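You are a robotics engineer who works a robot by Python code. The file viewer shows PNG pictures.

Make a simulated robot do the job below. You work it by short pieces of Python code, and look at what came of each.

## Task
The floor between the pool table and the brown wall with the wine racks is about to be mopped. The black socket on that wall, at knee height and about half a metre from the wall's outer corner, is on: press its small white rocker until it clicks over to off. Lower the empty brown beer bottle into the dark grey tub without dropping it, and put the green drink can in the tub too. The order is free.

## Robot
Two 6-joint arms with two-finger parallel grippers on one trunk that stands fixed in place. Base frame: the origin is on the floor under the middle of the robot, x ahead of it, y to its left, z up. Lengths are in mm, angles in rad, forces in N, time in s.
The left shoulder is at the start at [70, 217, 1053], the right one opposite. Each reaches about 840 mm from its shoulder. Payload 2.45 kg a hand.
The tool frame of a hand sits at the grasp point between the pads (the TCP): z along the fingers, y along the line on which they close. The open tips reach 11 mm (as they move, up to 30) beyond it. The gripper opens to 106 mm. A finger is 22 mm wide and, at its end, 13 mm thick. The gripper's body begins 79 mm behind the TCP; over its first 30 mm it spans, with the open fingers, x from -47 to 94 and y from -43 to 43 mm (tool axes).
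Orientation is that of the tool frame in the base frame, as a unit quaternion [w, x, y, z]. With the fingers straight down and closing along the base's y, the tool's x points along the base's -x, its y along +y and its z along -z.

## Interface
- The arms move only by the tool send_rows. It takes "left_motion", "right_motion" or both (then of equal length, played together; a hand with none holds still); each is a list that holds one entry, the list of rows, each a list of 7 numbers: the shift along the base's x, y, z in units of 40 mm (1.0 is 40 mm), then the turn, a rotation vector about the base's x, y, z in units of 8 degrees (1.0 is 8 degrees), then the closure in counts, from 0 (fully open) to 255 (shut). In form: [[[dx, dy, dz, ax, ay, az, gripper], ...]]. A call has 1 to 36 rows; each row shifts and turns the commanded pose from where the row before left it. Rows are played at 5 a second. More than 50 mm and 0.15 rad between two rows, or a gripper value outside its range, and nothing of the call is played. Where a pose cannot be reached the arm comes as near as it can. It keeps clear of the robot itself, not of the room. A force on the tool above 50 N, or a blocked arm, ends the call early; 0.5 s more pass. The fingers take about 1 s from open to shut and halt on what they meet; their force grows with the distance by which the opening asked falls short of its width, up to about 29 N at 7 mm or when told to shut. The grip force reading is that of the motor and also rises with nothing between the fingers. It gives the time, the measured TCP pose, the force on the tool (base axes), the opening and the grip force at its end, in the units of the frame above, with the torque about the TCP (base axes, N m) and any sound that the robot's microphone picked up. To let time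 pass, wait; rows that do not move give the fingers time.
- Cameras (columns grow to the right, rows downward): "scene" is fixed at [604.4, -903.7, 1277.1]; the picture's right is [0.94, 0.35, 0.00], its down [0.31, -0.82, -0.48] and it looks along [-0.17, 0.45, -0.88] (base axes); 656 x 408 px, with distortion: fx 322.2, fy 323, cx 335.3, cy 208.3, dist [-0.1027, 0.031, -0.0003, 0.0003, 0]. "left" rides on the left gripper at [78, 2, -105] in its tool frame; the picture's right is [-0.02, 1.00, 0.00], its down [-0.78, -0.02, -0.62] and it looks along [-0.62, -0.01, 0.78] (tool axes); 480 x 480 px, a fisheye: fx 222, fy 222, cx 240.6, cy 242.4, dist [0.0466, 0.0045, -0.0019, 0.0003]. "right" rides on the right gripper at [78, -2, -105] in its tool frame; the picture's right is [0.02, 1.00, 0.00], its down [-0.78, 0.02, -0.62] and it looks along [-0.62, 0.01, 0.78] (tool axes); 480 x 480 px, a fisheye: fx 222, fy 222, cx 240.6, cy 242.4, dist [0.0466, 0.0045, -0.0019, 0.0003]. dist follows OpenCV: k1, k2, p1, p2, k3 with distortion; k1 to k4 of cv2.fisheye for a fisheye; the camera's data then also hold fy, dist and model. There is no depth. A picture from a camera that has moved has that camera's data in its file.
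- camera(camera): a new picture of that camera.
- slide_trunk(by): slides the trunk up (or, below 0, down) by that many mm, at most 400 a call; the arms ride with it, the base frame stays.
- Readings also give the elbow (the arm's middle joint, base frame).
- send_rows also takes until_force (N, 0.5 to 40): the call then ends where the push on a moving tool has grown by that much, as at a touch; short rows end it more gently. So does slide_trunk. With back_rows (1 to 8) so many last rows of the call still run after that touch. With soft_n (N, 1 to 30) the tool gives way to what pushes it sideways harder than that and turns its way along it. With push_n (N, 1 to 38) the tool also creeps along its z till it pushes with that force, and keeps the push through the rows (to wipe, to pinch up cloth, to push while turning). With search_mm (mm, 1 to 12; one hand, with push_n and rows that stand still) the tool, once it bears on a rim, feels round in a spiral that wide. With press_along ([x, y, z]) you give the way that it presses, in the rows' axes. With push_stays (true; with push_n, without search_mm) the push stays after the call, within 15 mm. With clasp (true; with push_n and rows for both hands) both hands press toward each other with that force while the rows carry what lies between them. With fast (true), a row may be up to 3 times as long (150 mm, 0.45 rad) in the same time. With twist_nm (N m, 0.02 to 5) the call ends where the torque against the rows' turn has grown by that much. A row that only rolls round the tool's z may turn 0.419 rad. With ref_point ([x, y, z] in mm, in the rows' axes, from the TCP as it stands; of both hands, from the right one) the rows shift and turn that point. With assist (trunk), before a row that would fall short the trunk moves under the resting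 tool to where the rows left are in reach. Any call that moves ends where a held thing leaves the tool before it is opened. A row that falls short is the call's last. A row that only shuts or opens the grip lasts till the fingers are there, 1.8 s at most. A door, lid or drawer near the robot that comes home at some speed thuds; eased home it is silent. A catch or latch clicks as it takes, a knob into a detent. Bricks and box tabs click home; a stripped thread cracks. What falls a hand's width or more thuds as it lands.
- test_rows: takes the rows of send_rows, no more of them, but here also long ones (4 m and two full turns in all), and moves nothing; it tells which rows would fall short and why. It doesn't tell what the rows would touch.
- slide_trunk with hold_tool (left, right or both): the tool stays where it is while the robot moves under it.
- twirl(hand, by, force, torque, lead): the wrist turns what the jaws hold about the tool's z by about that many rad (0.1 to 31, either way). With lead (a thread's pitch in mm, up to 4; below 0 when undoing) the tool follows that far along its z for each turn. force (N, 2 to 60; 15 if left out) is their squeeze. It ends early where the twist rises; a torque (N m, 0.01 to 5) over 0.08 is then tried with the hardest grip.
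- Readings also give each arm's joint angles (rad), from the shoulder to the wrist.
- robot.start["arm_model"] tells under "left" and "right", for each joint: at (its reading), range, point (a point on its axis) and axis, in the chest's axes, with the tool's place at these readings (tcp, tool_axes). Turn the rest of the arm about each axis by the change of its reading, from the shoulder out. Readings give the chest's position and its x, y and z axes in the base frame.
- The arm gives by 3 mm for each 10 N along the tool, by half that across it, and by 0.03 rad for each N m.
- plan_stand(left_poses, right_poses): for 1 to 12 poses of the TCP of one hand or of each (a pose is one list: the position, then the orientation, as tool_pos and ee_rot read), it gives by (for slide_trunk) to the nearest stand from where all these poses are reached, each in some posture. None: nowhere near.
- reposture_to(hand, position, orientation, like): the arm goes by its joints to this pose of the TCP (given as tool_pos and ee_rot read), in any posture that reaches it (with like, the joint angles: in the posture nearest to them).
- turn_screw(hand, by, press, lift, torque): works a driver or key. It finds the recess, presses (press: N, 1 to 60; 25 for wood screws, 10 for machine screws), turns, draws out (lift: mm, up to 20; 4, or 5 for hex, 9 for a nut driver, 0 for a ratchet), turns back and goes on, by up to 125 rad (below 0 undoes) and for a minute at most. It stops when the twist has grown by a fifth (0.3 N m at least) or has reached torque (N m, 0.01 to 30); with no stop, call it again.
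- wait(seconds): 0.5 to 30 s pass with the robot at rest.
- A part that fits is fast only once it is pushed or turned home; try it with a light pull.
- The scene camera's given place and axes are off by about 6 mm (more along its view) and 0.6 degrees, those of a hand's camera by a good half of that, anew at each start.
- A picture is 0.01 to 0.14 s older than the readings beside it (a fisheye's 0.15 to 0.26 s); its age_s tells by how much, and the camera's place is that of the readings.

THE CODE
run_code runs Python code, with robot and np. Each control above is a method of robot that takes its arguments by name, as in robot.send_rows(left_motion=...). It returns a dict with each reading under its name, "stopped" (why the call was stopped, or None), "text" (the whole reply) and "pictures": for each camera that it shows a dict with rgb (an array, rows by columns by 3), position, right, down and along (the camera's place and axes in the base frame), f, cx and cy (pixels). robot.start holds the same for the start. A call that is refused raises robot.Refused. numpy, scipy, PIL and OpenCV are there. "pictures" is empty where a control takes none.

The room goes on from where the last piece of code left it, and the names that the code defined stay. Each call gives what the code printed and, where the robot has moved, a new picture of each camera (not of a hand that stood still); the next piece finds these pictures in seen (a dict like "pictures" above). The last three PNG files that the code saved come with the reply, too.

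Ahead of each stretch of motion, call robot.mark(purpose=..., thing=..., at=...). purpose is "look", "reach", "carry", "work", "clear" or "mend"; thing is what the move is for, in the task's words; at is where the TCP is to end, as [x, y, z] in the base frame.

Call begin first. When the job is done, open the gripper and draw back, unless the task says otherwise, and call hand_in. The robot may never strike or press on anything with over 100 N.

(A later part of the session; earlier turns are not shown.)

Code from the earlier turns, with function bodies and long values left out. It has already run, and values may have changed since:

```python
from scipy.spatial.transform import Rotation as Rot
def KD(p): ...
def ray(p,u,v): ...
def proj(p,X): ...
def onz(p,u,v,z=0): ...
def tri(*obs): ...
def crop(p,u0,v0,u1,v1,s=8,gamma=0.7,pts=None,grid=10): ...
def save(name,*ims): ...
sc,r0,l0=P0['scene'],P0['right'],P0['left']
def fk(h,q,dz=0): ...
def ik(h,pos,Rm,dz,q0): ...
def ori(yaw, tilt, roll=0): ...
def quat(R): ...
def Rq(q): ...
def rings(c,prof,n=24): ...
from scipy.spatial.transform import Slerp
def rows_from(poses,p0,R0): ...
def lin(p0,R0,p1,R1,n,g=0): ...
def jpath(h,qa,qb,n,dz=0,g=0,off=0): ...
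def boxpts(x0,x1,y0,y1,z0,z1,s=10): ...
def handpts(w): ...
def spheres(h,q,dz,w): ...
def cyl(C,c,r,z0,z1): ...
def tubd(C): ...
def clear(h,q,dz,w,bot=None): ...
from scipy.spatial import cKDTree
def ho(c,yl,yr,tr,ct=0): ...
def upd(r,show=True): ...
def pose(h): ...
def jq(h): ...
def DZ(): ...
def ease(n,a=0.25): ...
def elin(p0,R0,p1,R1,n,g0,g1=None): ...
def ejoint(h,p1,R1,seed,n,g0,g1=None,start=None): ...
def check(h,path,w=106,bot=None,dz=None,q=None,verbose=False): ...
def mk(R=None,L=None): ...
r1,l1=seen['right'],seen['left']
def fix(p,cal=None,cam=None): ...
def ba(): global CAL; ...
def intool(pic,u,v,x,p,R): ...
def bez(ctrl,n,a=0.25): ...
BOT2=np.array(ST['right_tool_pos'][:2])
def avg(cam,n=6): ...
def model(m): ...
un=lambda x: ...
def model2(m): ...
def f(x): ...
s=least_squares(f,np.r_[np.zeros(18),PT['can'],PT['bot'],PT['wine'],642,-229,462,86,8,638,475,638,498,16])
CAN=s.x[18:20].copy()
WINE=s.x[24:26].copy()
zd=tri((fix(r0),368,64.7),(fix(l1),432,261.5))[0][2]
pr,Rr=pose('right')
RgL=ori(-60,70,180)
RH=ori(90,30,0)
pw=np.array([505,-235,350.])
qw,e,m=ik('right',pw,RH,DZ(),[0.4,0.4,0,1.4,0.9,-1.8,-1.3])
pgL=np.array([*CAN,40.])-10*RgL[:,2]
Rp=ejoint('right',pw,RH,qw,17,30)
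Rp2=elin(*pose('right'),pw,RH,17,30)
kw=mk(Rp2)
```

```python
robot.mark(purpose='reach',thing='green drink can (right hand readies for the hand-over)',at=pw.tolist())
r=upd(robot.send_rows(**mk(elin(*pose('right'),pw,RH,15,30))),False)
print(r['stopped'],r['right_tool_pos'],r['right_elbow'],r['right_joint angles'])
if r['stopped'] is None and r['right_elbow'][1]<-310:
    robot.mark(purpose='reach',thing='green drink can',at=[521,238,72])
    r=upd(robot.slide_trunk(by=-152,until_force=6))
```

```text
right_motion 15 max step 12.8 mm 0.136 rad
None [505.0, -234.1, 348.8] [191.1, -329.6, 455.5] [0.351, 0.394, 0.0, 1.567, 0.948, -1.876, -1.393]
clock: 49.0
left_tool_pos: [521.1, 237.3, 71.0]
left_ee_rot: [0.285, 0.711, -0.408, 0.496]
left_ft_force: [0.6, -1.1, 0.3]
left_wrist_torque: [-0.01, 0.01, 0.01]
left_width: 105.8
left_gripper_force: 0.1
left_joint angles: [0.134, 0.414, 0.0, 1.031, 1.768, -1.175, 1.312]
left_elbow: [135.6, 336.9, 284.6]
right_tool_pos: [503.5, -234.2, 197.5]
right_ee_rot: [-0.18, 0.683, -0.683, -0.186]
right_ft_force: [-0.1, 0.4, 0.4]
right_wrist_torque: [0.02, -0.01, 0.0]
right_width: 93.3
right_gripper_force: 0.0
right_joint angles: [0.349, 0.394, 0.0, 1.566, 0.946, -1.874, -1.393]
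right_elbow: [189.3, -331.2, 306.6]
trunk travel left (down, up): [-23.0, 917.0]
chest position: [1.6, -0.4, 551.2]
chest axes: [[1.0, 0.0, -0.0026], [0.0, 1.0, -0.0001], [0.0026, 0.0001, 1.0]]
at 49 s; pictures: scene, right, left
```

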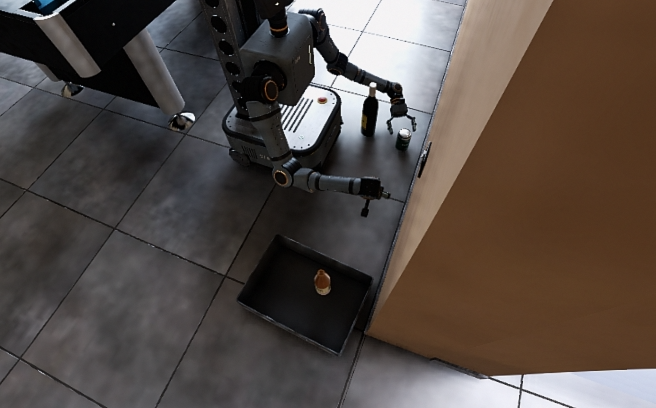

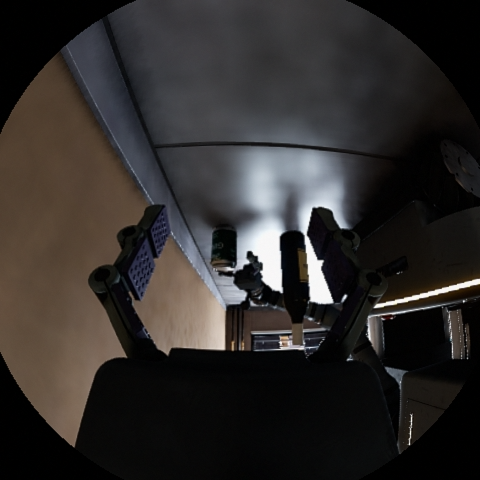

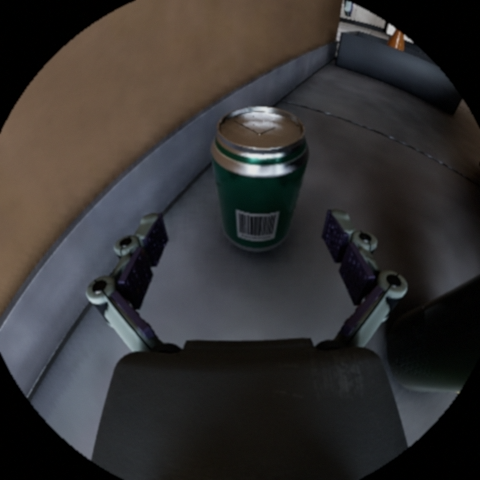

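```python
l3,r9=seen['left'],seen['right'];l3['cam']='left';r9['cam']='right'
cp=rings(CAN,[(0,26),(8,32),(97,32),(111,27)],40)
save('a.png',crop(fix(l3),195,95,325,260,5,pts=cp),crop(fix(r9),200,215,330,355,6,0.5,pts=cp+rings(WINE,[(0,38),(180,38),(235,15),(305,15)])))
p,R=pose('left'); print(intool(fix(l3),160,213,11,p,R),intool(fix(l3),329,209.5,11,p,R))
```

```text
[ 11.    -54.251  11.817] [11.    56.243 11.701]
at 49 s; pictures: a.png
```

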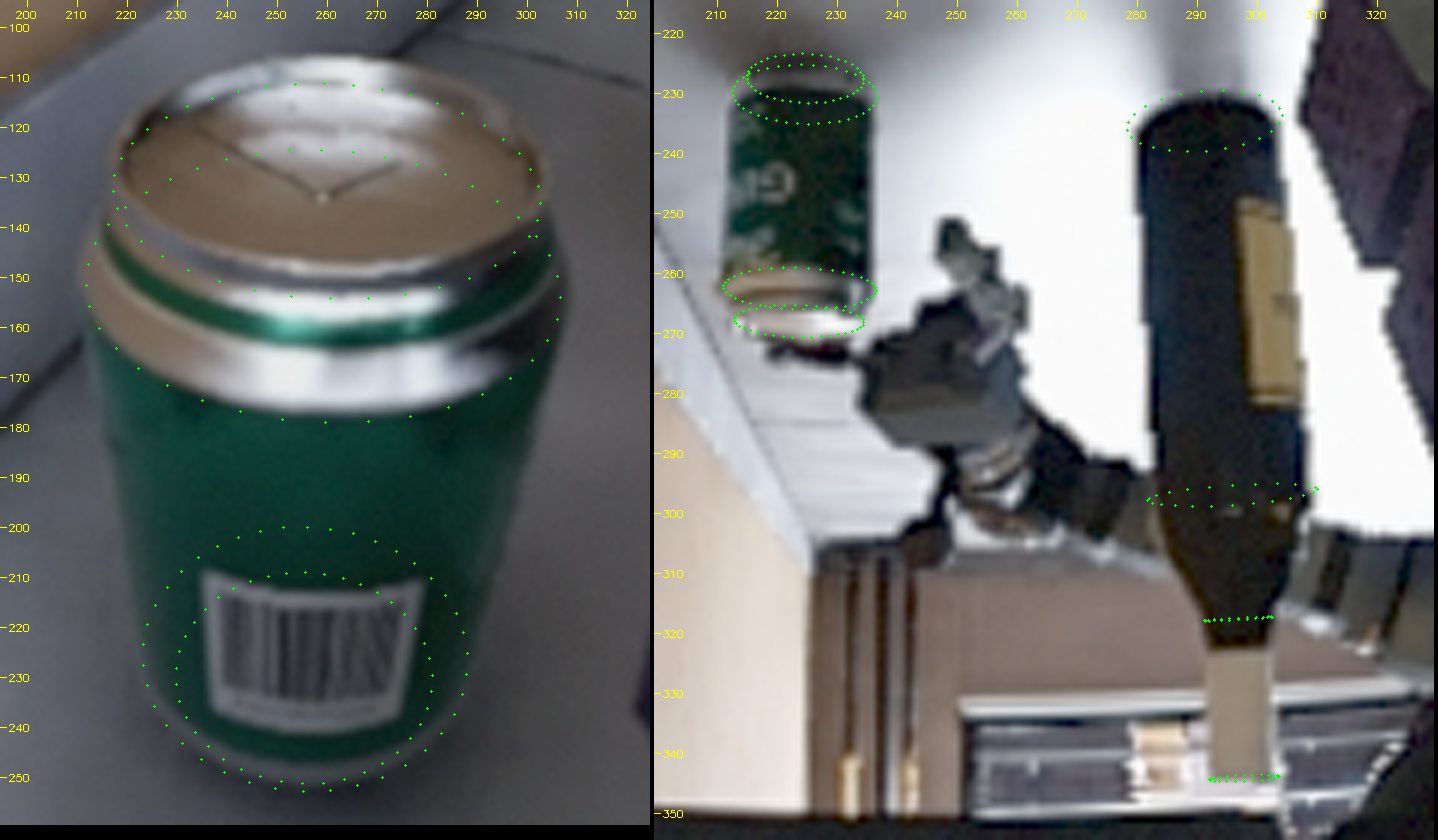

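```python
p,R=pose('left'); pgL=np.array([*CAN,42.])-10*RgL[:,2]
P=bez([p,pgL-32*RgL[:,2]+[0,0,4],pgL],8)
Lp=[(x,RgL,g) for x,g in zip(P,[0,0,0,5,15,25,35,45])]+[(pgL,RgL,110)]
check('left',Lp,106)
kw=mk(L=Lp);t=robot.test_rows(**kw)['text'];print(t)
if 'every row' in t:
    robot.mark(purpose='reach',thing='green drink can',at=pgL.tolist())
    r=upd(robot.send_rows(**kw))
```

```text
left err 0.0 marg 0.7 dq 0.02 q [ 0.209  0.299  0.     0.902  1.686 -1.145  1.243] {'wine': (32, 'hand', 2), 'wall': (31, 'hand', 7), 'floor': (28, 'hand', 7), 'tub': (670, 'hand', 7)}
left_motion 9 max step 8.0 mm 0.006 rad
every row is in reach
clock: 52.2
left_tool_pos: [533.8, 193.5, 45.9]
left_ee_rot: [0.287, 0.708, -0.41, 0.499]
left_ft_force: [-0.4, 0.0, 0.1]
left_wrist_torque: [0.01, 0.03, 0.04]
left_width: 64.5
left_gripper_force: 10.9
left_joint angles: [0.199, 0.3, 0.0, 0.92, 1.689, -1.143, 1.244]
left_elbow: [153.0, 306.1, 279.5]
right_tool_pos: [503.9, -234.3, 197.6]
right_ee_rot: [-0.18, 0.683, -0.683, -0.186]
right_ft_force: [-0.6, -0.8, -0.2]
right_wrist_torque: [0.0, 0.0, -0.03]
right_width: 93.3
right_gripper_force: 0.2
right_joint angles: [0.351, 0.394, 0.0, 1.566, 0.946, -1.874, -1.393]
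right_elbow: [189.3, -331.2, 306.6]
left joints allow a turn about the tool's z of: [4.189, -1.745]
trunk travel left (down, up): [-23.0, 917.0]
chest position: [1.6, -0.5, 551.2]
chest axes: [[1.0, 0.0, -0.0027], [0.0, 1.0, 0.0001], [0.0027, -0.0001, 1.0]]
at 52 s; pictures: scene, left
```

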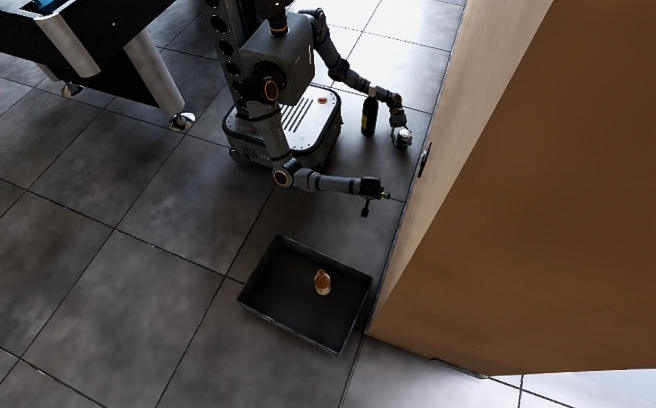

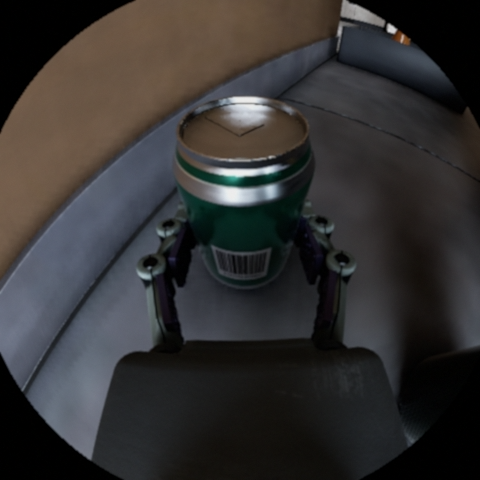

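```python
l4=seen['left'];l4['cam']='left'
pG,RG=pose('left'); canL=RG.T@(np.array([*CAN,0])-pG); axL=RG.T@[0,0,1]
def clear(h,q,dz,w,bot=None):
    C,r,lab=spheres(h,q,dz,w)
    D={'wine':np.minimum(cyl(C,WINE,39,0,225),cyl(C,WINE,17,0,308)),'wall':np.minimum(648-C[:,0],np.hypot(np.maximum(630-C[:,0],0),np.maximum(C[:,2]-70,0))),'floor':C[:,2],'tub':tubd(C),'socket':np.linalg.norm(np.maximum(0,np.abs(C-[640,-230,464])-[10,44,44]),axis=1)}
    if bot is not None: D['bot']=np.minimum(cyl(C,bot,30,0,145),cyl(C,bot,20,0,205))
    return {k:(int((v-r).min()),lab[int((v-r).argmin())]) for k,v in D.items()}
dzH=-300
p0=pG+[0,0,dzH-DZ()]
RHL=ori(-85,70,180); cH=np.array([520,-58,240.]); pHL=cH-RHL@canL
n=18
P=bez([p0,p0+[0,0,70],[532,130,372],[524,10,345],pHL],n); sl=Slerp([0,1],Rot.from_matrix([RG,RHL])); e=np.minimum(ease(n)*1.3,1)
Lp=[(P[i],sl(e[i]).as_matrix(),118) for i in range(n)]
q=jq('left')
for a,b,_ in Lp:
    q,er,m=ik('left',a,b,dzH,q); print(a.round(),q,round(er,3),clear('left',q,dzH,65)['wine'],clear('left',q,dzH,65)['wall'])
pHR=cH+[0,0,90]-12*RH[:,2]
for a in(pHR,pHR-55*RH[:,2]): print(a,ik('right',a,RH,dzH,jq('right')))
for pos,yaw in[((300,-668),-60),((305,-660),-55),((295,-680),-65),((310,-675),-60)]:
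    R=ori(yaw,30,0); q,er,m=ik('right',np.array([*pos,94])-12*R[:,2],R,dzH,[-.2,.7,0,.8,.4,-.5,.9]); print(pos,yaw,q,round(er,3),clear('right',q,dzH,90,BOT2))
```

```text
[534. 193. 250.] [ 0.209  0.303  0.     0.913  1.687 -1.154  1.249] 0.0 (72, 'hand') (59, 'hand')
[534. 193. 262.] [ 0.199  0.313  0.     0.962  1.674 -1.17   1.288] 0.0 (79, 'hand') (59, 'hand')
[534. 191. 279.] [ 0.187  0.326  0.     1.033  1.655 -1.195  1.345] 0.0 (84, 'hand') (60, 'hand')
[534. 185. 299.] [ 0.178  0.337  0.     1.111  1.632 -1.226  1.41 ] 0.0 (85, 'hand') (59, 'hand')
[533. 175. 319.] [ 0.174  0.336  0.     1.184  1.602 -1.257  1.473] 0.0 (90, 'hand') (59, 'hand')
[533. 160. 334.] [ 0.177  0.318  0.     1.243  1.564 -1.287  1.525] 0.0 (98, 'hand') (59, 'hand')
[532. 140. 345.] [ 0.186  0.285  0.     1.28   1.517 -1.317  1.561] 0.0 (100, 'fore') (60, 'hand')
[531. 119. 351.] [ 0.2    0.24   0.     1.297  1.465 -1.347  1.579] 0.0 (94, 'fore') (60, 'hand')
[529.  96. 353.] [ 0.217  0.19   0.     1.296  1.412 -1.375  1.584] 0.0 (88, 'fore') (61, 'hand')
[528.  74. 352.] [ 0.237  0.138  0.     1.277  1.361 -1.4    1.574] 0.0 (83, 'fore') (62, 'hand')
[527.  52. 348.] [ 0.26   0.086  0.     1.241  1.312 -1.42   1.551] 0.0 (79, 'fore') (64, 'hand')
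[525.  31. 341.] [ 0.287  0.038  0.     1.187  1.268 -1.434  1.517] 0.0 (75, 'fore') (65, 'hand')
[524.  11. 331.] [ 0.32  -0.005  0.     1.114  1.23  -1.44   1.471] 0.0 (72, 'fore') (66, 'hand')
[523.  -8. 320.] [ 0.328 -0.045  0.     1.064  1.199 -1.408  1.439] 0.0 (68, 'fore') (68, 'hand')
[522. -25. 307.] [ 0.342 -0.077  0.     1.001  1.179 -1.374  1.399] 0.0 (66, 'fore') (69, 'hand')
[521. -38. 296.] [ 0.359 -0.1    0.     0.937  1.169 -1.343  1.36 ] 0.0 (64, 'fore') (70, 'hand')
[520. -46. 289.] [ 0.374 -0.114  0.     0.887  1.166 -1.32   1.331] 0.0 (64, 'fore') (70, 'hand')
[520. -49. 286.] [ 0.38  -0.118  0.     0.868  1.166 -1.312  1.32 ] 0.0 (64, 'fore') (70, 'hand')
[520.    -64.    340.392] (array([ 0.353, -0.121,  0.   ,  1.441,  0.418, -1.757, -1.444]), np.float64(3.3765468243922087e-13), np.float64(0.25059375927934213))
[520.    -91.5   388.024] (array([ 0.386, -0.051,  0.   ,  1.552,  0.504, -1.886, -1.381]), np.float64(6.550642318810435e-16), np.float64(0.12123266139995748))
(300, -668) -60 [-0.076  0.669  0.     0.674  0.501 -0.393  0.736] 0.0 {'wine': (609, 'upper'), 'wall': (271, 'hand'), 'floor': (80, 'hand'), 'tub': (16, 'hand'), 'socket': (451, 'wrist'), 'bot': (48, 'hand')}
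(305, -660) -55 [-0.103  0.671  0.     0.707  0.574 -0.37   0.611] 0.0 {'wine': (610, 'upper'), 'wall': (268, 'hand'), 'floor': (80, 'hand'), 'tub': (12, 'hand'), 'socket': (452, 'wrist'), 'bot': (43, 'hand')}
(295, -680) -65 [-0.018  0.667  0.     0.595  0.47  -0.402  0.8  ] 0.0 {'wine': (607, 'upper'), 'wall': (273, 'hand'), 'floor': (80, 'hand'), 'tub': (20, 'hand'), 'socket': (452, 'wrist'), 'bot': (57, 'hand')}
(310, -675) -60 [ 0.012  0.661  0.     0.569  0.552 -0.373  0.629] 0.0 {'wine': (606, 'upper'), 'wall': (261, 'hand'), 'floor': (80, 'hand'), 'tub': (25, 'hand'), 'socket': (447, 'wrist'), 'bot': (41, 'hand')}
at 52 s; pictures: none, as the robot has not moved
```

```python
dzH=-312; cH=np.array([520,-58,228.]); pHL=cH-RHL@canL
p,R=pose('left')
Lp=[(p,R,119)]+elin(p,R,p+[0,0,25],R,4,119); check('left',Lp,65)
robot.mark(purpose='carry',thing='green drink can',at=pHL.tolist())
r=upd(robot.send_rows(**mk(L=Lp)),False); print({k:v for k,v in r.items() if k.startswith('left') or k=='stopped'})
l5=avg('left',1)
d=np.abs(l5['rgb'][105:275,215:275].astype(float)-l4['rgb'][105:275,215:275]).mean(); print('diff',d)
if r['stopped'] is None and 60<r['left_width']<67 and d<12:
    r=upd(robot.slide_trunk(by=float(dzH-DZ())))
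```

```text
left err 0.0 marg 0.7 dq 0.05 q [ 0.157  0.323  0.     1.049  1.677 -1.136  1.344] {'wine': (36, 'fore', 0), 'wall': (41, 'hand', 0), 'floor': (26, 'hand', 0), 'tub': (671, 'hand', 0), 'socket': (490, 'hand', 4)}
left_motion 5 max step 7.3 mm 0.0 rad
{'stopped': None, 'left_tool_pos': [533.0, 192.9, 70.1], 'left_ee_rot': [0.287, 0.709, -0.41, 0.497], 'left_ft_force': [-0.9, 0.3, 0.5], 'left_wrist_torque': [-0.01, -0.01, -0.01], 'left_width': 63.0, 'left_gripper_force': 17.6, 'left_joint angles': [0.141, 0.326, 0.0, 1.075, 1.672, -1.131, 1.358], 'left_elbow': [138.1, 313.2, 278.3], "left joints allow a turn about the tool's z of": [4.363, -1.571]}
diff 6.572712418300654
clock: 56.9
left_tool_pos: [531.6, 192.9, 260.2]
left_ee_rot: [0.286, 0.709, -0.41, 0.497]
left_ft_force: [0.4, 0.3, -0.4]
left_wrist_torque: [0.02, 0.03, 0.01]
left_width: 63.0
left_gripper_force: 16.9
left_joint angles: [0.14, 0.328, 0.0, 1.082, 1.672, -1.129, 1.361]
left_elbow: [140.0, 311.6, 463.8]
right_tool_pos: [504.4, -235.2, 386.7]
right_ee_rot: [-0.18, 0.683, -0.683, -0.186]
right_ft_force: [-0.1, -0.1, 0.1]
right_wrist_torque: [0.0, -0.02, 0.01]
right_width: 93.8
right_gripper_force: 0.0
right_joint angles: [0.349, 0.396, 0.0, 1.567, 0.948, -1.874, -1.393]
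right_elbow: [190.7, -333.5, 492.7]
trunk travel left (down, up): [-212.0, 728.0]
chest position: [2.4, 0.5, 739.0]
chest axes: [[1.0, 0.0, -0.0027], [0.0, 1.0, 0.0], [0.0027, 0.0, 1.0]]
at 57 s; pictures: scene, right, left
```

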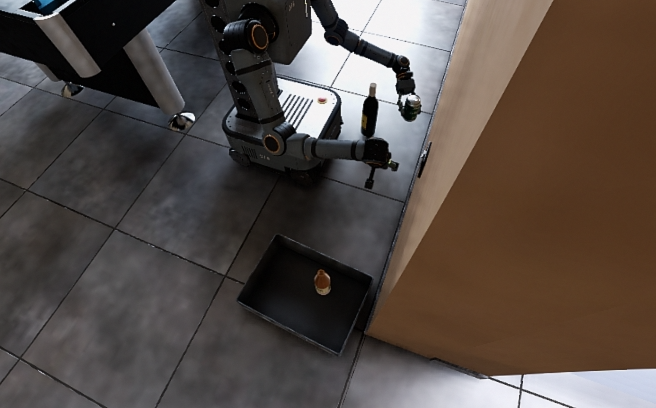

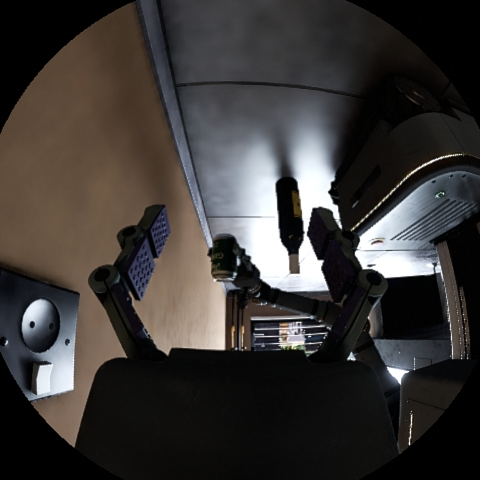

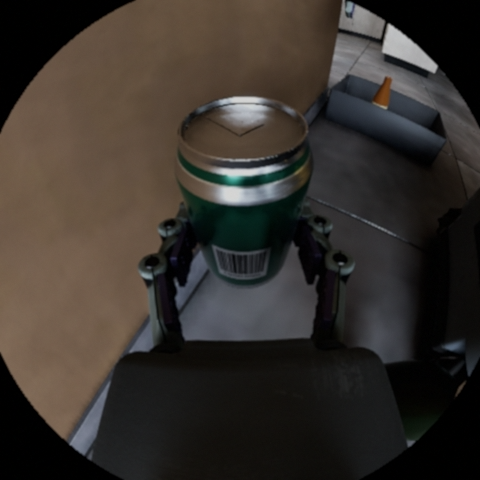

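```python
r10=seen['right'];save('a.png',crop(r10,0,265,95,410,6))
p,R=pose('left'); n=16
P=bez([p,p+[0,-8,45],[529,110,335],[523,10,318],pHL],n); sl=Slerp([0,1],Rot.from_matrix([R,RHL])); e=np.minimum(ease(n)*1.15,1)
Lp=[(P[i],sl(e[i]).as_matrix(),119) for i in range(n)]
pHR=cH+[0,0,90]-12*RH[:,2]; preR=pHR-55*RH[:,2]+[0,-15,-3]
Rp=elin(*pose('right'),preR,RH,n,30,20)
check('left',Lp,65);check('right',Rp,98,BOT2)
canpts=np.array(rings((0,0),[(z,33) for z in range(0,116,5)]))
g1=g2=1e9
for (a,A,_),(b,B,_) in zip(Lp,Rp):
    H=cKDTree(handpts(98)@B.T+b); g1=min(g1,H.query(handpts(64)@A.T+a)[0].min()); g2=min(g2,H.query(canpts+a+A@canL)[0].min())
print('hand-hand',g1,'hand-can',g2)
t=robot.test_rows(**mk(Rp+elin(preR,RH,pHR,RH,6,20,110),Lp+[Lp[-1]]*6))['text'];print(t)
if 'every row' in t and g1>25 and g2>15:
    robot.mark(purpose='carry',thing='green drink can (from the left hand to the right)',at=pHL.tolist())
    r=upd(robot.send_rows(**mk(Rp,Lp)))
```

```text
left err 0.0 marg 0.28 dq 0.09 q [ 0.378 -0.118  0.     0.874  1.165 -1.314  1.324] {'wine': (50, 'fore', 11), 'wall': (62, 'hand', 0), 'floor': (245, 'hand', 0), 'tub': (468, 'hand', 15), 'socket': (193, 'hand', 14)}
right err 0.0 marg 0.11 dq 0.03 q [ 0.383 -0.006  0.     1.549  0.548 -1.882 -1.384] {'wine': (324, 'hand', 15), 'wall': (54, 'hand', 15), 'floor': (351, 'hand', 14), 'tub': (330, 'hand', 0), 'socket': (40, 'hand', 11), 'bot': (312, 'hand', 0)}
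hand-hand 80.49221995366158 hand-can 31.376122979119188
right_motion 22 max step 12.3 mm 0.001 rad
left_motion 22 max step 21.6 mm 0.038 rad
every row is in reach
right_motion 16 max step 9.9 mm 0.001 rad
left_motion 16 max step 21.6 mm 0.038 rad
clock: 60.5
left_tool_pos: [522.1, -48.8, 272.5]
left_ee_rot: [0.387, 0.605, -0.553, 0.423]
left_ft_force: [-0.3, 0.6, -1.0]
left_wrist_torque: [0.01, 0.03, -0.02]
left_width: 63.0
left_gripper_force: 17.6
left_joint angles: [0.375, -0.119, 0.0, 0.881, 1.164, -1.314, 1.326]
left_elbow: [205.9, 183.4, 476.2]
right_tool_pos: [519.8, -106.7, 373.8]
right_ee_rot: [-0.182, 0.684, -0.682, -0.183]
right_ft_force: [0.3, 0.2, 0.3]
right_wrist_torque: [0.0, -0.04, 0.0]
right_width: 96.2
right_gripper_force: 0.1
right_joint angles: [0.38, -0.009, 0.0, 1.562, 0.543, -1.89, -1.384]
right_elbow: [208.5, -213.5, 472.8]
left joints allow a turn about the tool's z of: [4.189, -1.571]
right joints allow a turn about the tool's z of: [4.363, -1.571]
trunk travel left (down, up): [-212.0, 728.0]
chest position: [2.7, 0.3, 739.0]
chest axes: [[1.0, 0.0, -0.0031], [0.0, 1.0, 0.0003], [0.0031, -0.0003, 1.0]]
at 60 s; pictures: scene, right, left, a.png
```

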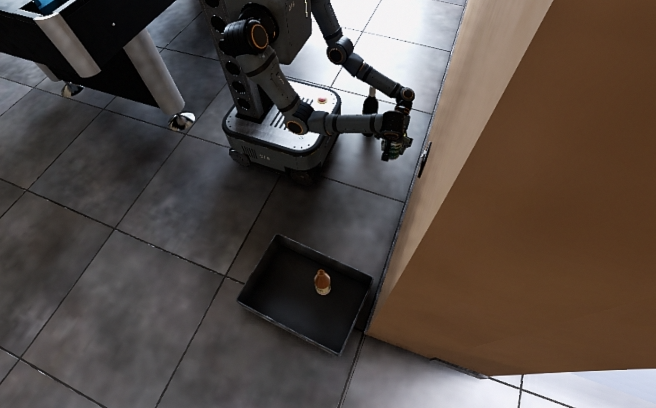

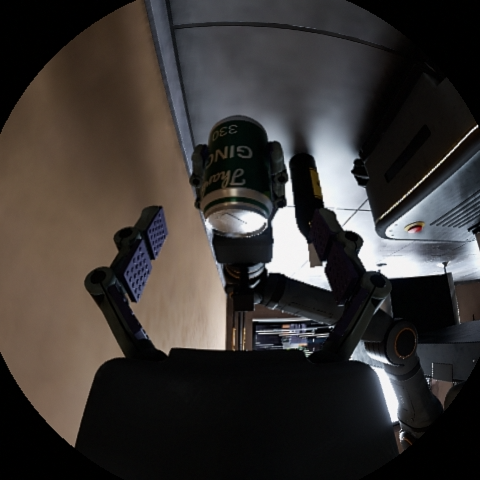

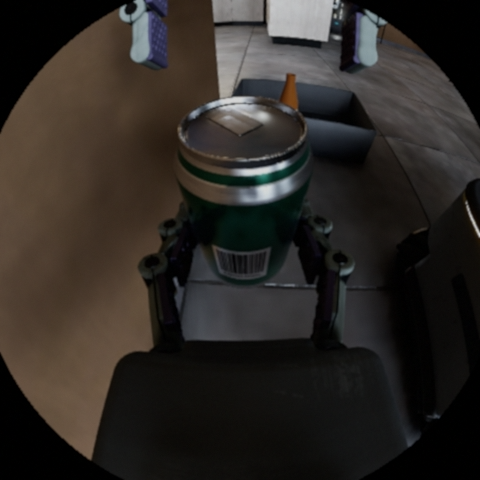

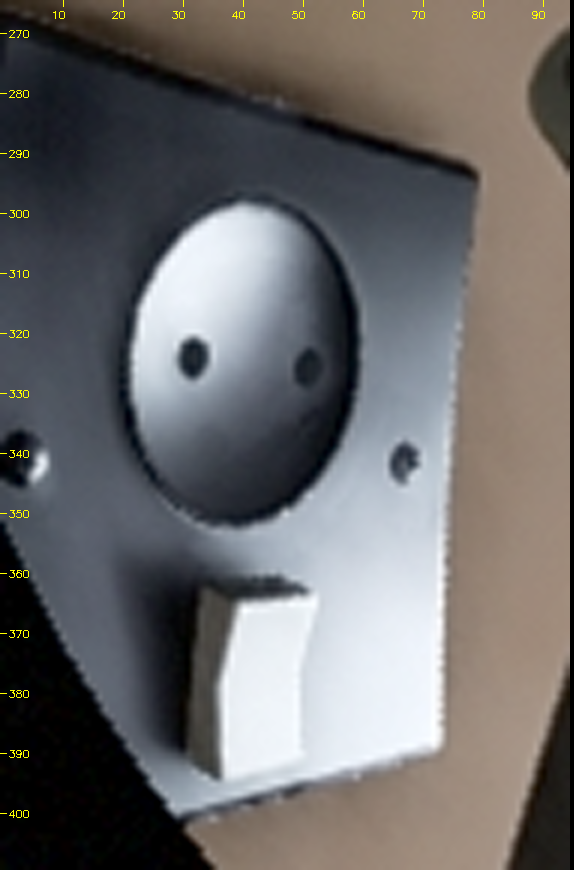

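```python
r11,l6=seen['right'],seen['left'];r11['cam']='right';l6['cam']='left'
pl,Rl=pose('left'); c0=pl+Rl@canL; print('can bottom',c0,'axis',Rl@axL)
cp=np.array(rings((0,0),[(0,26),(10,32.5),(99,32.5),(115,27.5)],40))+c0
lf=[pl+Rl@[x,y,z] for x in(-11,11) for y in(-45,45) for z in(24,0,-30)]
save('a.png',crop(fix(r11),180,105,300,250,6,0.55,pts=np.vstack([cp,lf])),crop(fix(l6),160,85,330,300,4,pts=cp))
print(tri((fix(r11),237,220.5),(fix(l6),243.5,128)))
```

```text
can bottom [521.977 -57.937 226.552] axis [ 0.004 -0.005  1.   ]
(array([521.198, -56.873, 339.618]), [0.8, 0.8])
at 60 s; pictures: a.png
```

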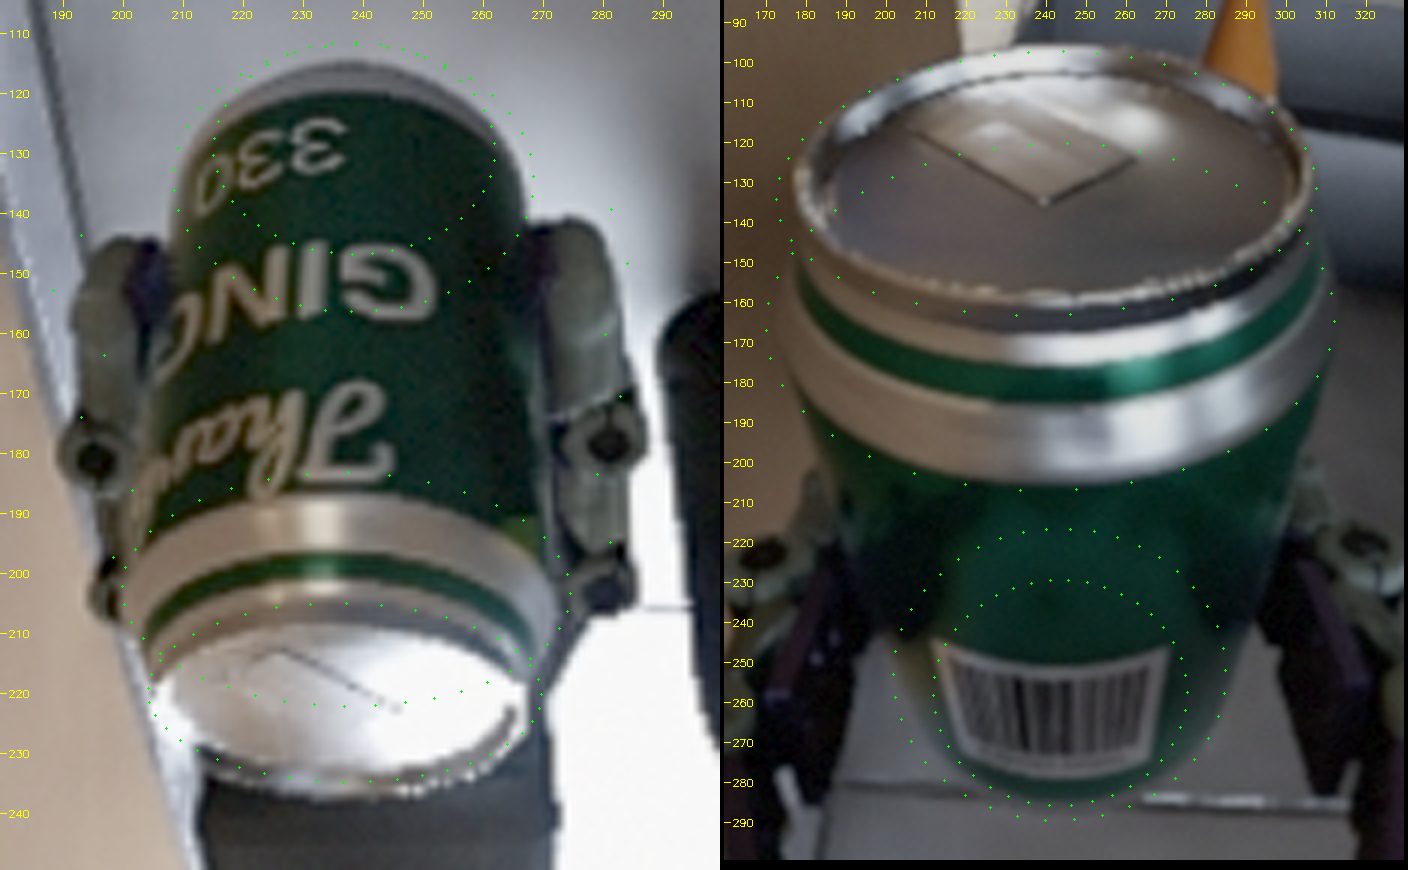

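```python
cB=np.array([521.7,-57.3,226.5]); pHR=cB+[0,0,89]-12*RH[:,2]
print('gap',cKDTree(handpts(64)@RH.T+pHR).query(handpts(64)@Rl.T+pl)[0].min())
Rp=elin(*pose('right'),pHR,RH,8,20,45)+[(pHR,RH,119)]
kw=mk(Rp);t=robot.test_rows(**kw)['text'];print(t)
if 'every row' in t:
    robot.mark(purpose='reach',thing='green drink can',at=pHR.tolist())
    r=upd(robot.send_rows(**kw))
    l7=avg('left',1); save('a.png',crop(l7,80,0,400,330,2,grid=40))
```

```text
gap 13.176548663929026
right_motion 9 max step 9.8 mm 0.001 rad
every row is in reach
clock: 63.5
left_tool_pos: [520.3, -47.6, 274.0]
left_ee_rot: [0.388, 0.605, -0.551, 0.423]
left_ft_force: [1.8, 1.5, -2.0]
left_wrist_torque: [-0.03, 0.06, -0.01]
left_width: 60.3
left_gripper_force: 14.7
left_joint angles: [0.372, -0.119, 0.0, 0.888, 1.164, -1.316, 1.332]
left_elbow: [205.8, 183.2, 476.7]
right_tool_pos: [522.4, -61.8, 326.8]
right_ee_rot: [0.183, -0.682, 0.684, 0.184]
right_ft_force: [-0.9, -2.0, 1.7]
right_wrist_torque: [-0.06, 0.05, 0.03]
right_width: 60.4
right_gripper_force: 13.4
right_joint angles: [0.354, -0.124, 0.0, 1.44, 0.414, -1.754, -1.44]
right_elbow: [204.2, -181.2, 473.1]
right joints allow a turn about the tool's z of: [4.363, -1.571]
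trunk travel left (down, up): [-212.0, 728.0]
chest position: [2.6, 0.4, 739.0]
chest axes: [[1.0, 0.0, -0.003], [0.0, 1.0, 0.0001], [0.003, -0.0001, 1.0]]
at 64 s; pictures: scene, right, a.png
```

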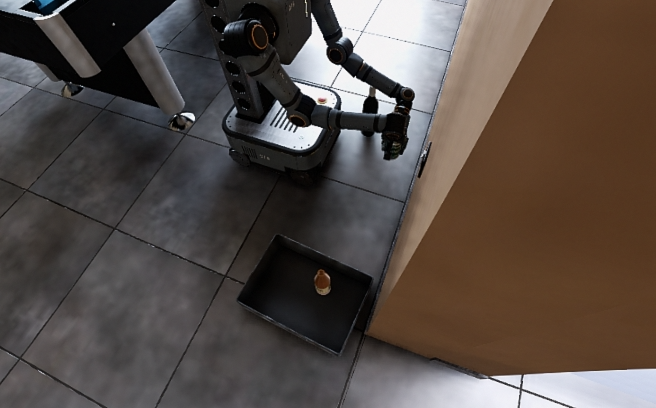

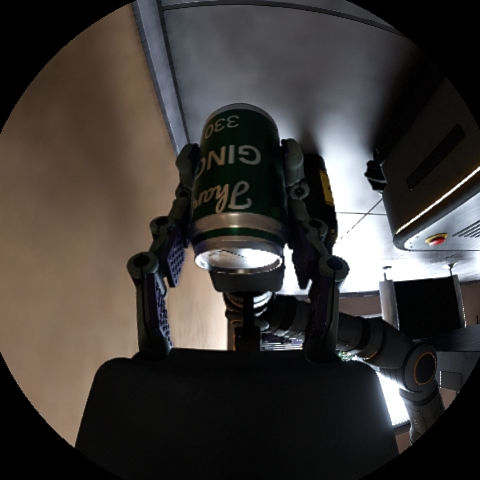

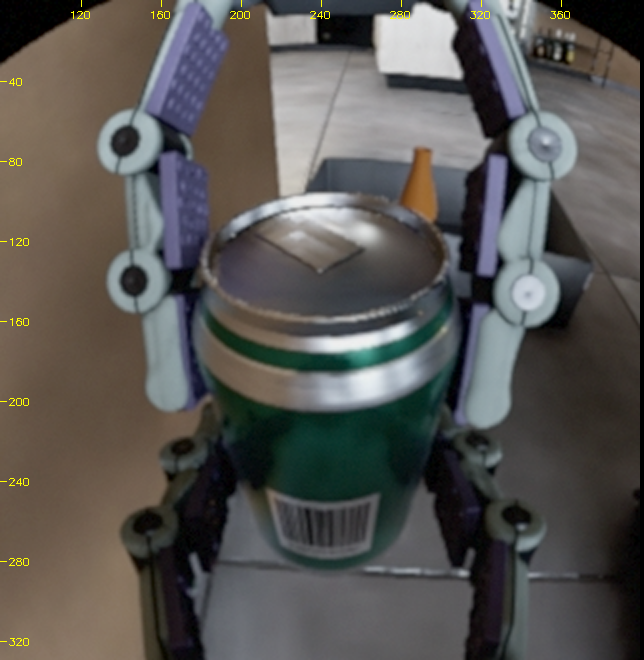

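```python
r12=seen['right']
p,R=pose('left'); pb=p-75*R[:,2]+[0,0,5]
Lp=[(p,R,35)]+elin(p,R,pb,R,6,35,0); check('left',Lp,100)
kw=mk(L=Lp);t=robot.test_rows(**kw)['text'];print(t)
if 'every row' in t:
    robot.mark(purpose='clear',thing='green drink can',at=pb.tolist())
    r=upd(robot.send_rows(**kw))
    r13=avg('right',2); save('a.png',crop(r12,150,90,330,300,3),crop(r13,150,90,330,300,3))
```

```text
left err 0.0 marg 0.29 dq 0.05 q [ 0.291  0.02   0.     1.107  1.259 -1.437  1.439] {'wine': (45, 'fore', 3), 'wall': (53, 'hand', 0), 'floor': (256, 'hand', 0), 'tub': (475, 'hand', 0), 'socket': (193, 'hand', 0)}
left_motion 7 max step 15.4 mm 0.0 rad
every row is in reach
clock: 66.0
left_tool_pos: [514.4, 21.3, 304.3]
left_ee_rot: [0.389, 0.603, -0.554, 0.423]
left_ft_force: [-0.6, 0.9, 0.3]
left_wrist_torque: [-0.01, 0.01, 0.02]
left_width: 104.2
left_gripper_force: 0.1
left_joint angles: [0.288, 0.017, 0.0, 1.117, 1.255, -1.44, 1.436]
left_elbow: [184.9, 221.2, 462.9]
right_tool_pos: [522.3, -61.3, 326.3]
right_ee_rot: [0.183, -0.681, 0.685, 0.183]
right_ft_force: [-0.2, -0.6, 1.0]
right_wrist_torque: [0.0, 0.02, 0.0]
right_width: 60.6
right_gripper_force: 13.5
right_joint angles: [0.353, -0.124, 0.0, 1.44, 0.414, -1.752, -1.44]
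right_elbow: [204.2, -181.2, 473.1]
left joints allow a turn about the tool's z of: [4.363, -1.571]
trunk travel left (down, up): [-212.0, 728.0]
chest position: [2.6, 0.6, 739.0]
chest axes: [[1.0, 0.0, -0.0029], [0.0, 1.0, -0.0002], [0.0029, 0.0002, 1.0]]
at 66 s; pictures: scene, left, a.png
```

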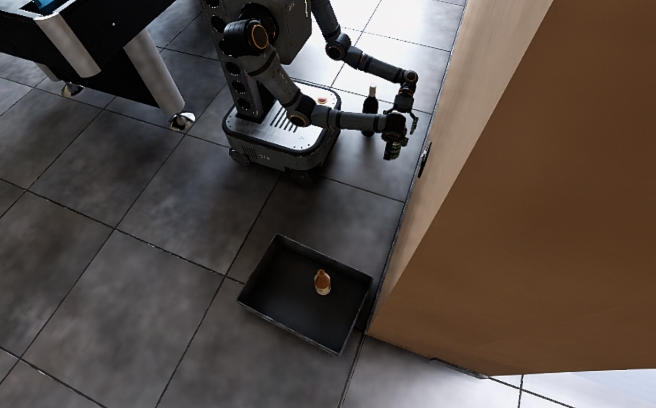

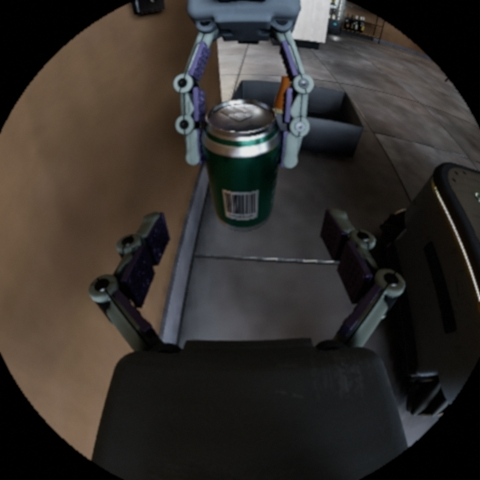

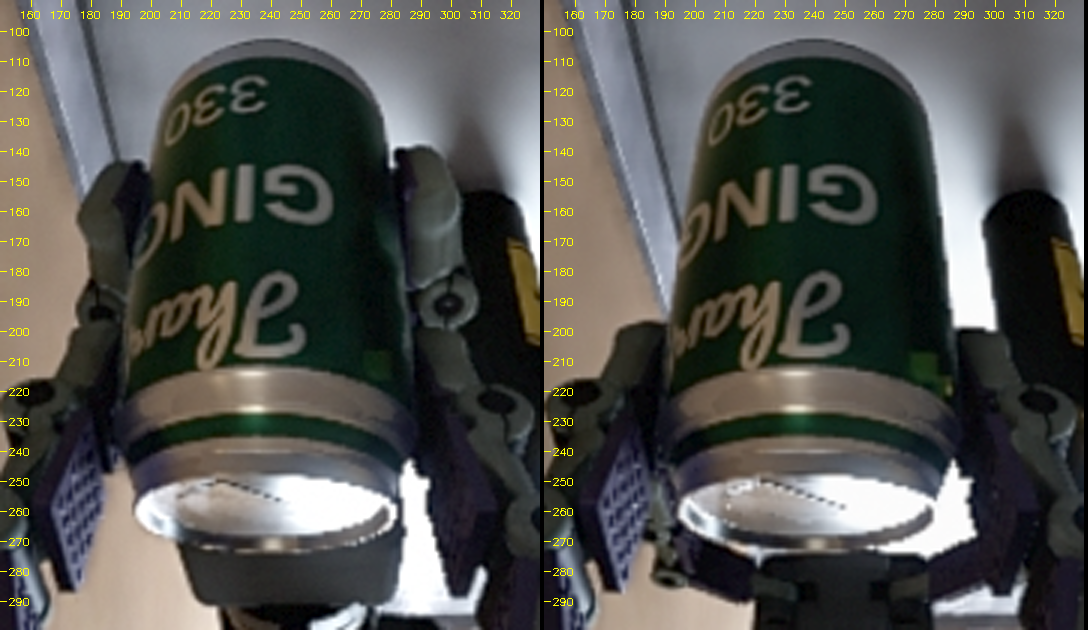

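```python
p,R=pose('right'); canR=R.T@(np.array([521.8,-56.5,226.8])-p)
def Rz(a): return Rot.from_euler('z',a,degrees=True).as_matrix()
RT=Rz(-152)@R; cT=np.array([303,-686,4.]); pT=cT-RT@canR; print(pT)
n=30
P=bez([p,[500,-200,322],[400,-440,305],[318,-640,278],[pT[0],pT[1],235],pT+[0,0,18]],n,0.2)
e=np.r_[np.minimum(ease(25,0.25),1),[1]*5]
Rp=[(P[i],Rz(-152*e[i])@R,119) for i in range(n)]
q=jq('right')
for a,b,_ in Rp:
    q,er,m=ik('right',a,b,DZ(),q); c=clear('right',q,DZ(),62,BOT2); C=canpts+a+b@canR
    print(a.round(),q,round(er,3),c['wall'][0],c['tub'],c['bot'],'can',tubd(C).min().round(),cyl(C,BOT2,30,0,205).min().round())
kw=mk(Rp);print(robot.test_rows(**mk(Rp+[(pT-[0,0,6],RT,119)]))['text'])
q=ik('right',pT,RT,DZ(),q)[0];print(q,clear('right',q,DZ(),90,BOT2))
```

```text
[ 300.305 -681.997  103.5  ]
[522. -65. 326.] [ 0.351 -0.117  0.     1.44   0.419 -1.745 -1.426] 0.0 71 (400, 'hand') (422, 'hand') can 446.0 498.0
[520. -77. 326.] [ 0.325 -0.09   0.     1.478  0.442 -1.735 -1.386] 0.0 72 (391, 'hand') (411, 'hand') can 435.0 487.0
[516. -95. 325.] [ 0.285 -0.044  0.     1.535  0.48  -1.715 -1.319] 0.0 75 (376, 'hand') (396, 'hand') can 417.0 468.0
[ 511. -118.  324.] [ 0.232  0.021  0.     1.603  0.531 -1.681 -1.227] 0.0 79 (356, 'hand') (373, 'hand') can 394.0 444.0
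[ 505. -145.  323.] [ 0.17   0.102  0.     1.674  0.59  -1.629 -1.115] 0.0 86 (335, 'hand') (349, 'hand') can 367.0 417.0
[ 498. -174.  322.] [ 0.102  0.197  0.     1.741  0.652 -1.56  -0.987] 0.0 95 (315, 'hand') (326, 'hand') can 338.0 387.0
[ 489. -203.  320.] [ 0.03   0.3    0.     1.8    0.709 -1.477 -0.85 ] 0.0 106 (298, 'hand') (305, 'hand') can 309.0 357.0
[ 480. -232.  319.] [-0.045  0.411  0.     1.85   0.76  -1.38  -0.705] 0.0 118 (282, 'hand') (288, 'hand') can 281.0 327.0
[ 471. -261.  317.] [-0.124  0.53   0.     1.891  0.801 -1.272 -0.551] 0.0 131 (269, 'hand') (276, 'hand') can 252.0 297.0
[ 461. -289.  315.] [-0.208  0.656  0.     1.924  0.831 -1.155 -0.383] 0.0 144 (258, 'hand') (267, 'hand') can 224.0 267.0
[ 450. -317.  313.] [-0.298  0.789  0.     1.949  0.845 -1.031 -0.197] 0.0 158 (232, 'hand') (245, 'hand') can 197.0 237.0
[ 439. -345.  311.] [-0.395  0.931  0.     1.966  0.839 -0.904  0.016] 0.0 173 (208, 'hand') (216, 'hand') can 170.0 208.0
[ 428. -373.  308.] [-0.502  1.087  0.     1.974  0.805 -0.774  0.27 ] 0.0 190 (187, 'hand') (189, 'hand') can 144.0 179.0
[ 416. -401.  306.] [-0.63   1.274  0.     1.975  0.723 -0.639  0.603] 0.0 206 (170, 'hand') (165, 'hand') can 120.0 152.0
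[ 405. -429.  303.] [-0.828  1.571  0.     1.963  0.492 -0.488  1.193] 0.011 215 (155, 'hand') (141, 'hand') can 98.0 125.0
[ 393. -457.  300.] [-0.85   1.571  0.     1.933  0.436 -0.529  1.349] 0.047 217 (142, 'hand') (118, 'hand') can 81.0 99.0
[ 382. -485.  297.] [-0.871  1.571  0.     1.898  0.405 -0.566  1.485] 0.073 221 (134, 'hand') (98, 'hand') can 72.0 75.0
[ 370. -512.  294.] [-0.889  1.571  0.     1.856  0.396 -0.595  1.6  ] 0.089 226 (129, 'hand') (85, 'hand') can 68.0 55.0
[ 359. -540.  290.] [-0.906  1.571  0.     1.807  0.408 -0.612  1.696] 0.096 234 (121, 'hand') (79, 'hand') can 64.0 40.0
[ 348. -568.  285.] [-0.921  1.571  0.     1.75   0.439 -0.615  1.773] 0.092 243 (116, 'hand') (68, 'hand') can 62.0 33.0
[ 336. -595.  278.] [-0.939  1.571  0.     1.684  0.482 -0.598  1.829] 0.079 252 (121, 'hand') (55, 'hand') can 70.0 36.0
[ 325. -622.  270.] [-0.963  1.571  0.     1.612  0.528 -0.557  1.868] 0.053 264 (132, 'hand') (53, 'hand') can 86.0 46.0
[ 315. -647.  257.] [-0.999  1.571  0.     1.539  0.558 -0.49   1.904] 0.004 278 (136, 'hand') (65, 'hand') can 99.0 61.0
[ 307. -665.  235.] [-0.679  1.219  0.     1.416  0.624 -0.621  1.426] 0.0 286 (114, 'hand') (69, 'hand') can 87.0 76.0
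[ 303. -675.  207.] [-0.518  1.048  0.     1.281  0.593 -0.634  1.232] 0.0 289 (93, 'hand') (71, 'hand') can 82.0 83.0
[ 301. -679.  179.] [-0.396  0.93   0.     1.146  0.562 -0.607  1.09 ] 0.0 291 (74, 'hand') (70, 'hand') can 81.0 87.0
[ 301. -681.  155.] [-0.296  0.846  0.     1.018  0.54  -0.567  0.983] 0.0 287 (62, 'hand') (67, 'hand') can 80.0 88.0
[ 300. -682.  137.] [-0.215  0.789  0.     0.904  0.53  -0.525  0.901] 0.0 283 (46, 'hand') (67, 'hand') can 80.0 89.0
[ 300. -682.  125.] [-0.16   0.756  0.     0.823  0.529 -0.493  0.844] 0.0 280 (37, 'hand') (67, 'hand') can 80.0 89.0
[ 300. -682.  122.] [-0.139  0.745  0.     0.793  0.531 -0.481  0.823] 0.0 280 (34, 'hand') (67, 'hand') can 80.0 89.0
right_motion 30 max step 30.2 mm 0.13 rad
right_motion 31 max step 30.2 mm 0.13 rad
right hand would fall short: row 15, 16, 17, 18, 19, 20, 21, 22 (row 15: the arm can't take that pose from this posture; short by 13.0 mm and 0.052 rad; another posture of the arm reaches the last pose; with assist the robot looks for a place from which the rows are in reach)
[-0.033  0.696  0.     0.628  0.553 -0.413  0.704] {'wine': (603, 'upper'), 'wall': (266, 'hand'), 'floor': (79, 'hand'), 'tub': (23, 'hand'), 'socket': (456, 'wrist'), 'bot': (53, 'hand')}
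at 66 s; pictures: scene
```

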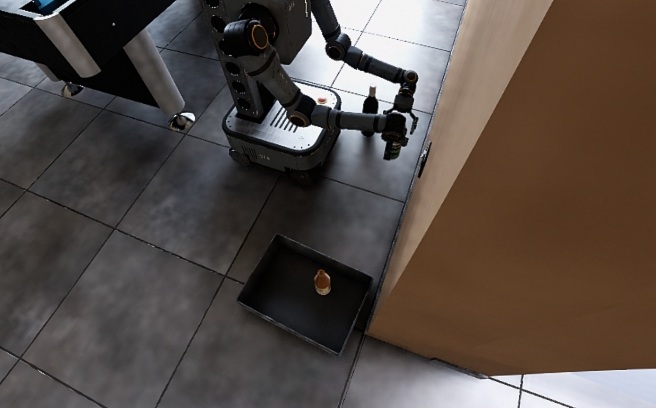

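```python
n=31
P=bez([p,[505,-170,305],[400,-370,265],[325,-510,262],[306,-630,240],[pT[0],pT[1],190],pT+[0,0,18]],n,0.3)
e=np.r_[np.minimum(ease(22,0.2),1),[1]*9]
Rp=[(P[i],Rz(-152*e[i])@R,119) for i in range(n)]
q=jq('right')
for a,b,_ in Rp:
    q,er,m=ik('right',a,b,DZ(),q); c=clear('right',q,DZ(),62,BOT2); C=canpts+a+b@canR
    print(a.round(),q,round(er,3),c['wall'][0],c['tub'],c['bot'],'can',tubd(C).min().round(),cyl(C,BOT2,30,0,205).min().round(),fk('right',q,DZ())[2][3].round())
kw=mk(Rp);print(robot.test_rows(**mk(Rp+[(pT-[0,0,6],RT,119)]))['text'])
```

```text
[522. -64. 326.] [ 0.349 -0.121  0.     1.442  0.415 -1.74  -1.419] 0.0 70 (401, 'hand') (423, 'hand') can 448.0 499.0 [ 198. -181.  472.]
[521. -71. 324.] [ 0.316 -0.106  0.     1.485  0.423 -1.716 -1.358] 0.0 71 (395, 'hand') (416, 'hand') can 440.0 492.0 [ 189. -185.  467.]
[518. -83. 322.] [ 0.266 -0.082  0.     1.548  0.433 -1.677 -1.265] 0.0 73 (382, 'hand') (404, 'hand') can 428.0 479.0 [ 176. -193.  461.]
[ 515. -100.  319.] [ 0.205 -0.047  0.     1.62   0.444 -1.626 -1.15 ] 0.0 77 (367, 'hand') (387, 'hand') can 411.0 463.0 [ 159. -203.  454.]
[ 510. -120.  315.] [ 0.139 -0.002  0.     1.69   0.456 -1.568 -1.024] 0.0 83 (351, 'hand') (371, 'hand') can 389.0 442.0 [ 140. -216.  449.]
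[ 503. -143.  310.] [ 0.071  0.054  0.     1.756  0.471 -1.503 -0.893] 0.0 92 (335, 'hand') (355, 'hand') can 365.0 417.0 [ 120. -233.  445.]
[ 494. -169.  305.] [ 0.001  0.122  0.     1.815  0.487 -1.432 -0.752] 0.0 104 (318, 'hand') (340, 'hand') can 338.0 391.0 [  99. -253.  444.]
[ 484. -196.  300.] [-0.072  0.2    0.     1.867  0.5   -1.355 -0.601] 0.0 118 (302, 'hand') (326, 'hand') can 309.0 362.0 [  78. -276.  446.]
[ 473. -224.  295.] [-0.146  0.285  0.     1.911  0.505 -1.275 -0.438] 0.0 133 (287, 'hand') (316, 'hand') can 280.0 333.0 [  57. -300.  453.]
[ 460. -252.  290.] [-0.22   0.373  0.     1.948  0.498 -1.196 -0.261] 0.0 150 (268, 'hand') (299, 'hand') can 250.0 303.0 [  38. -325.  462.]
[ 447. -279.  285.] [-0.292  0.462  0.     1.976  0.478 -1.122 -0.069] 0.0 168 (241, 'hand') (269, 'hand') can 221.0 274.0 [  21. -349.  476.]
[ 433. -306.  280.] [-0.362  0.551  0.     1.996  0.445 -1.058  0.137] 0.0 187 (213, 'hand') (241, 'hand') can 192.0 246.0 [   7. -373.  492.]
[ 419. -333.  276.] [-0.428  0.64   0.     2.009  0.402 -1.007  0.356] 0.0 204 (188, 'hand') (217, 'hand') can 163.0 219.0 [  -3. -395.  510.]
[ 405. -360.  272.] [-0.49   0.729  0.     2.015  0.356 -0.972  0.582] 0.0 212 (164, 'hand') (192, 'hand') can 135.0 192.0 [  -9. -415.  530.]
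[ 391. -387.  269.] [-0.548  0.819  0.     2.013  0.314 -0.951  0.811] 0.0 221 (144, 'hand') (168, 'hand') can 107.0 167.0 [ -11. -434.  550.]
[ 376. -415.  266.] [-0.601  0.908  0.     2.003  0.283 -0.943  1.036] 0.0 231 (127, 'hand') (147, 'hand') can 80.0 143.0 [ -10. -451.  572.]
[ 363. -442.  264.] [-0.65   0.998  0.     1.986  0.27  -0.944  1.25 ] 0.0 241 (115, 'hand') (133, 'hand') can 56.0 121.0 [  -5. -467.  593.]
[ 349. -470.  262.] [-0.692  1.084  0.     1.959  0.278 -0.947  1.447] 0.0 251 (107, 'hand') (126, 'hand') can 38.0 102.0 [   3. -480.  613.]
[ 338. -498.  260.] [-0.727  1.162  0.     1.919  0.308 -0.944  1.613] 0.0 259 (105, 'hand') (119, 'hand') can 34.0 85.0 [  13. -490.  631.]
[ 328. -527.  257.] [-0.756  1.228  0.     1.863  0.353 -0.921  1.732] 0.0 267 (102, 'hand') (96, 'hand') can 31.0 73.0 [  22. -497.  646.]
[ 320. -556.  252.] [-0.777  1.273  0.     1.79   0.401 -0.872  1.788] 0.0 273 (99, 'hand') (75, 'hand') can 29.0 64.0 [  29. -501.  656.]
[ 314. -586.  245.] [-0.779  1.28   0.     1.701  0.441 -0.8    1.762] 0.0 279 (102, 'hand') (62, 'hand') can 44.0 60.0 [  30. -502.  658.]
[ 309. -614.  235.] [-0.736  1.228  0.     1.593  0.478 -0.735  1.643] 0.0 284 (111, 'hand') (58, 'hand') can 67.0 62.0 [  24. -497.  645.]
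[ 305. -640.  221.] [-0.647  1.138  0.     1.467  0.514 -0.691  1.471] 0.0 287 (102, 'hand') (60, 'hand') can 82.0 69.0 [  17. -487.  622.]
[ 303. -660.  203.] [-0.536  1.035  0.     1.328  0.537 -0.656  1.291] 0.0 290 (90, 'hand') (65, 'hand') can 81.0 78.0 [  17. -473.  594.]
[ 301. -672.  182.] [-0.425  0.941  0.     1.19   0.54  -0.621  1.14 ] 0.0 291 (75, 'hand') (69, 'hand') can 80.0 84.0 [  24. -457.  567.]
[ 301. -678.  161.] [-0.329  0.866  0.     1.064  0.535 -0.583  1.025] 0.0 288 (64, 'hand') (66, 'hand') can 80.0 87.0 [  35. -444.  547.]
[ 300. -681.  144.] [-0.251  0.811  0.     0.956  0.53  -0.545  0.94 ] 0.0 284 (53, 'hand') (66, 'hand') can 80.0 88.0 [  47. -433.  534.]
[ 300. -682.  132.] [-0.191  0.774  0.     0.87   0.529 -0.512  0.877] 0.0 282 (42, 'hand') (67, 'hand') can 80.0 89.0 [  58. -425.  525.]
[ 300. -682.  124.] [-0.153  0.752  0.     0.813  0.53  -0.489  0.837] 0.0 280 (35, 'hand') (67, 'hand') can 80.0 89.0 [  65. -420.  520.]
[ 300. -682.  122.] [-0.139  0.745  0.     0.793  0.531 -0.481  0.823] 0.0 280 (34, 'hand') (67, 'hand') can 80.0 89.0 [  68. -418.  519.]
right_motion 31 max step 30.8 mm 0.141 rad
right_motion 32 max step 30.8 mm 0.141 rad
every row is in reach
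at 66 s; pictures: scene
```

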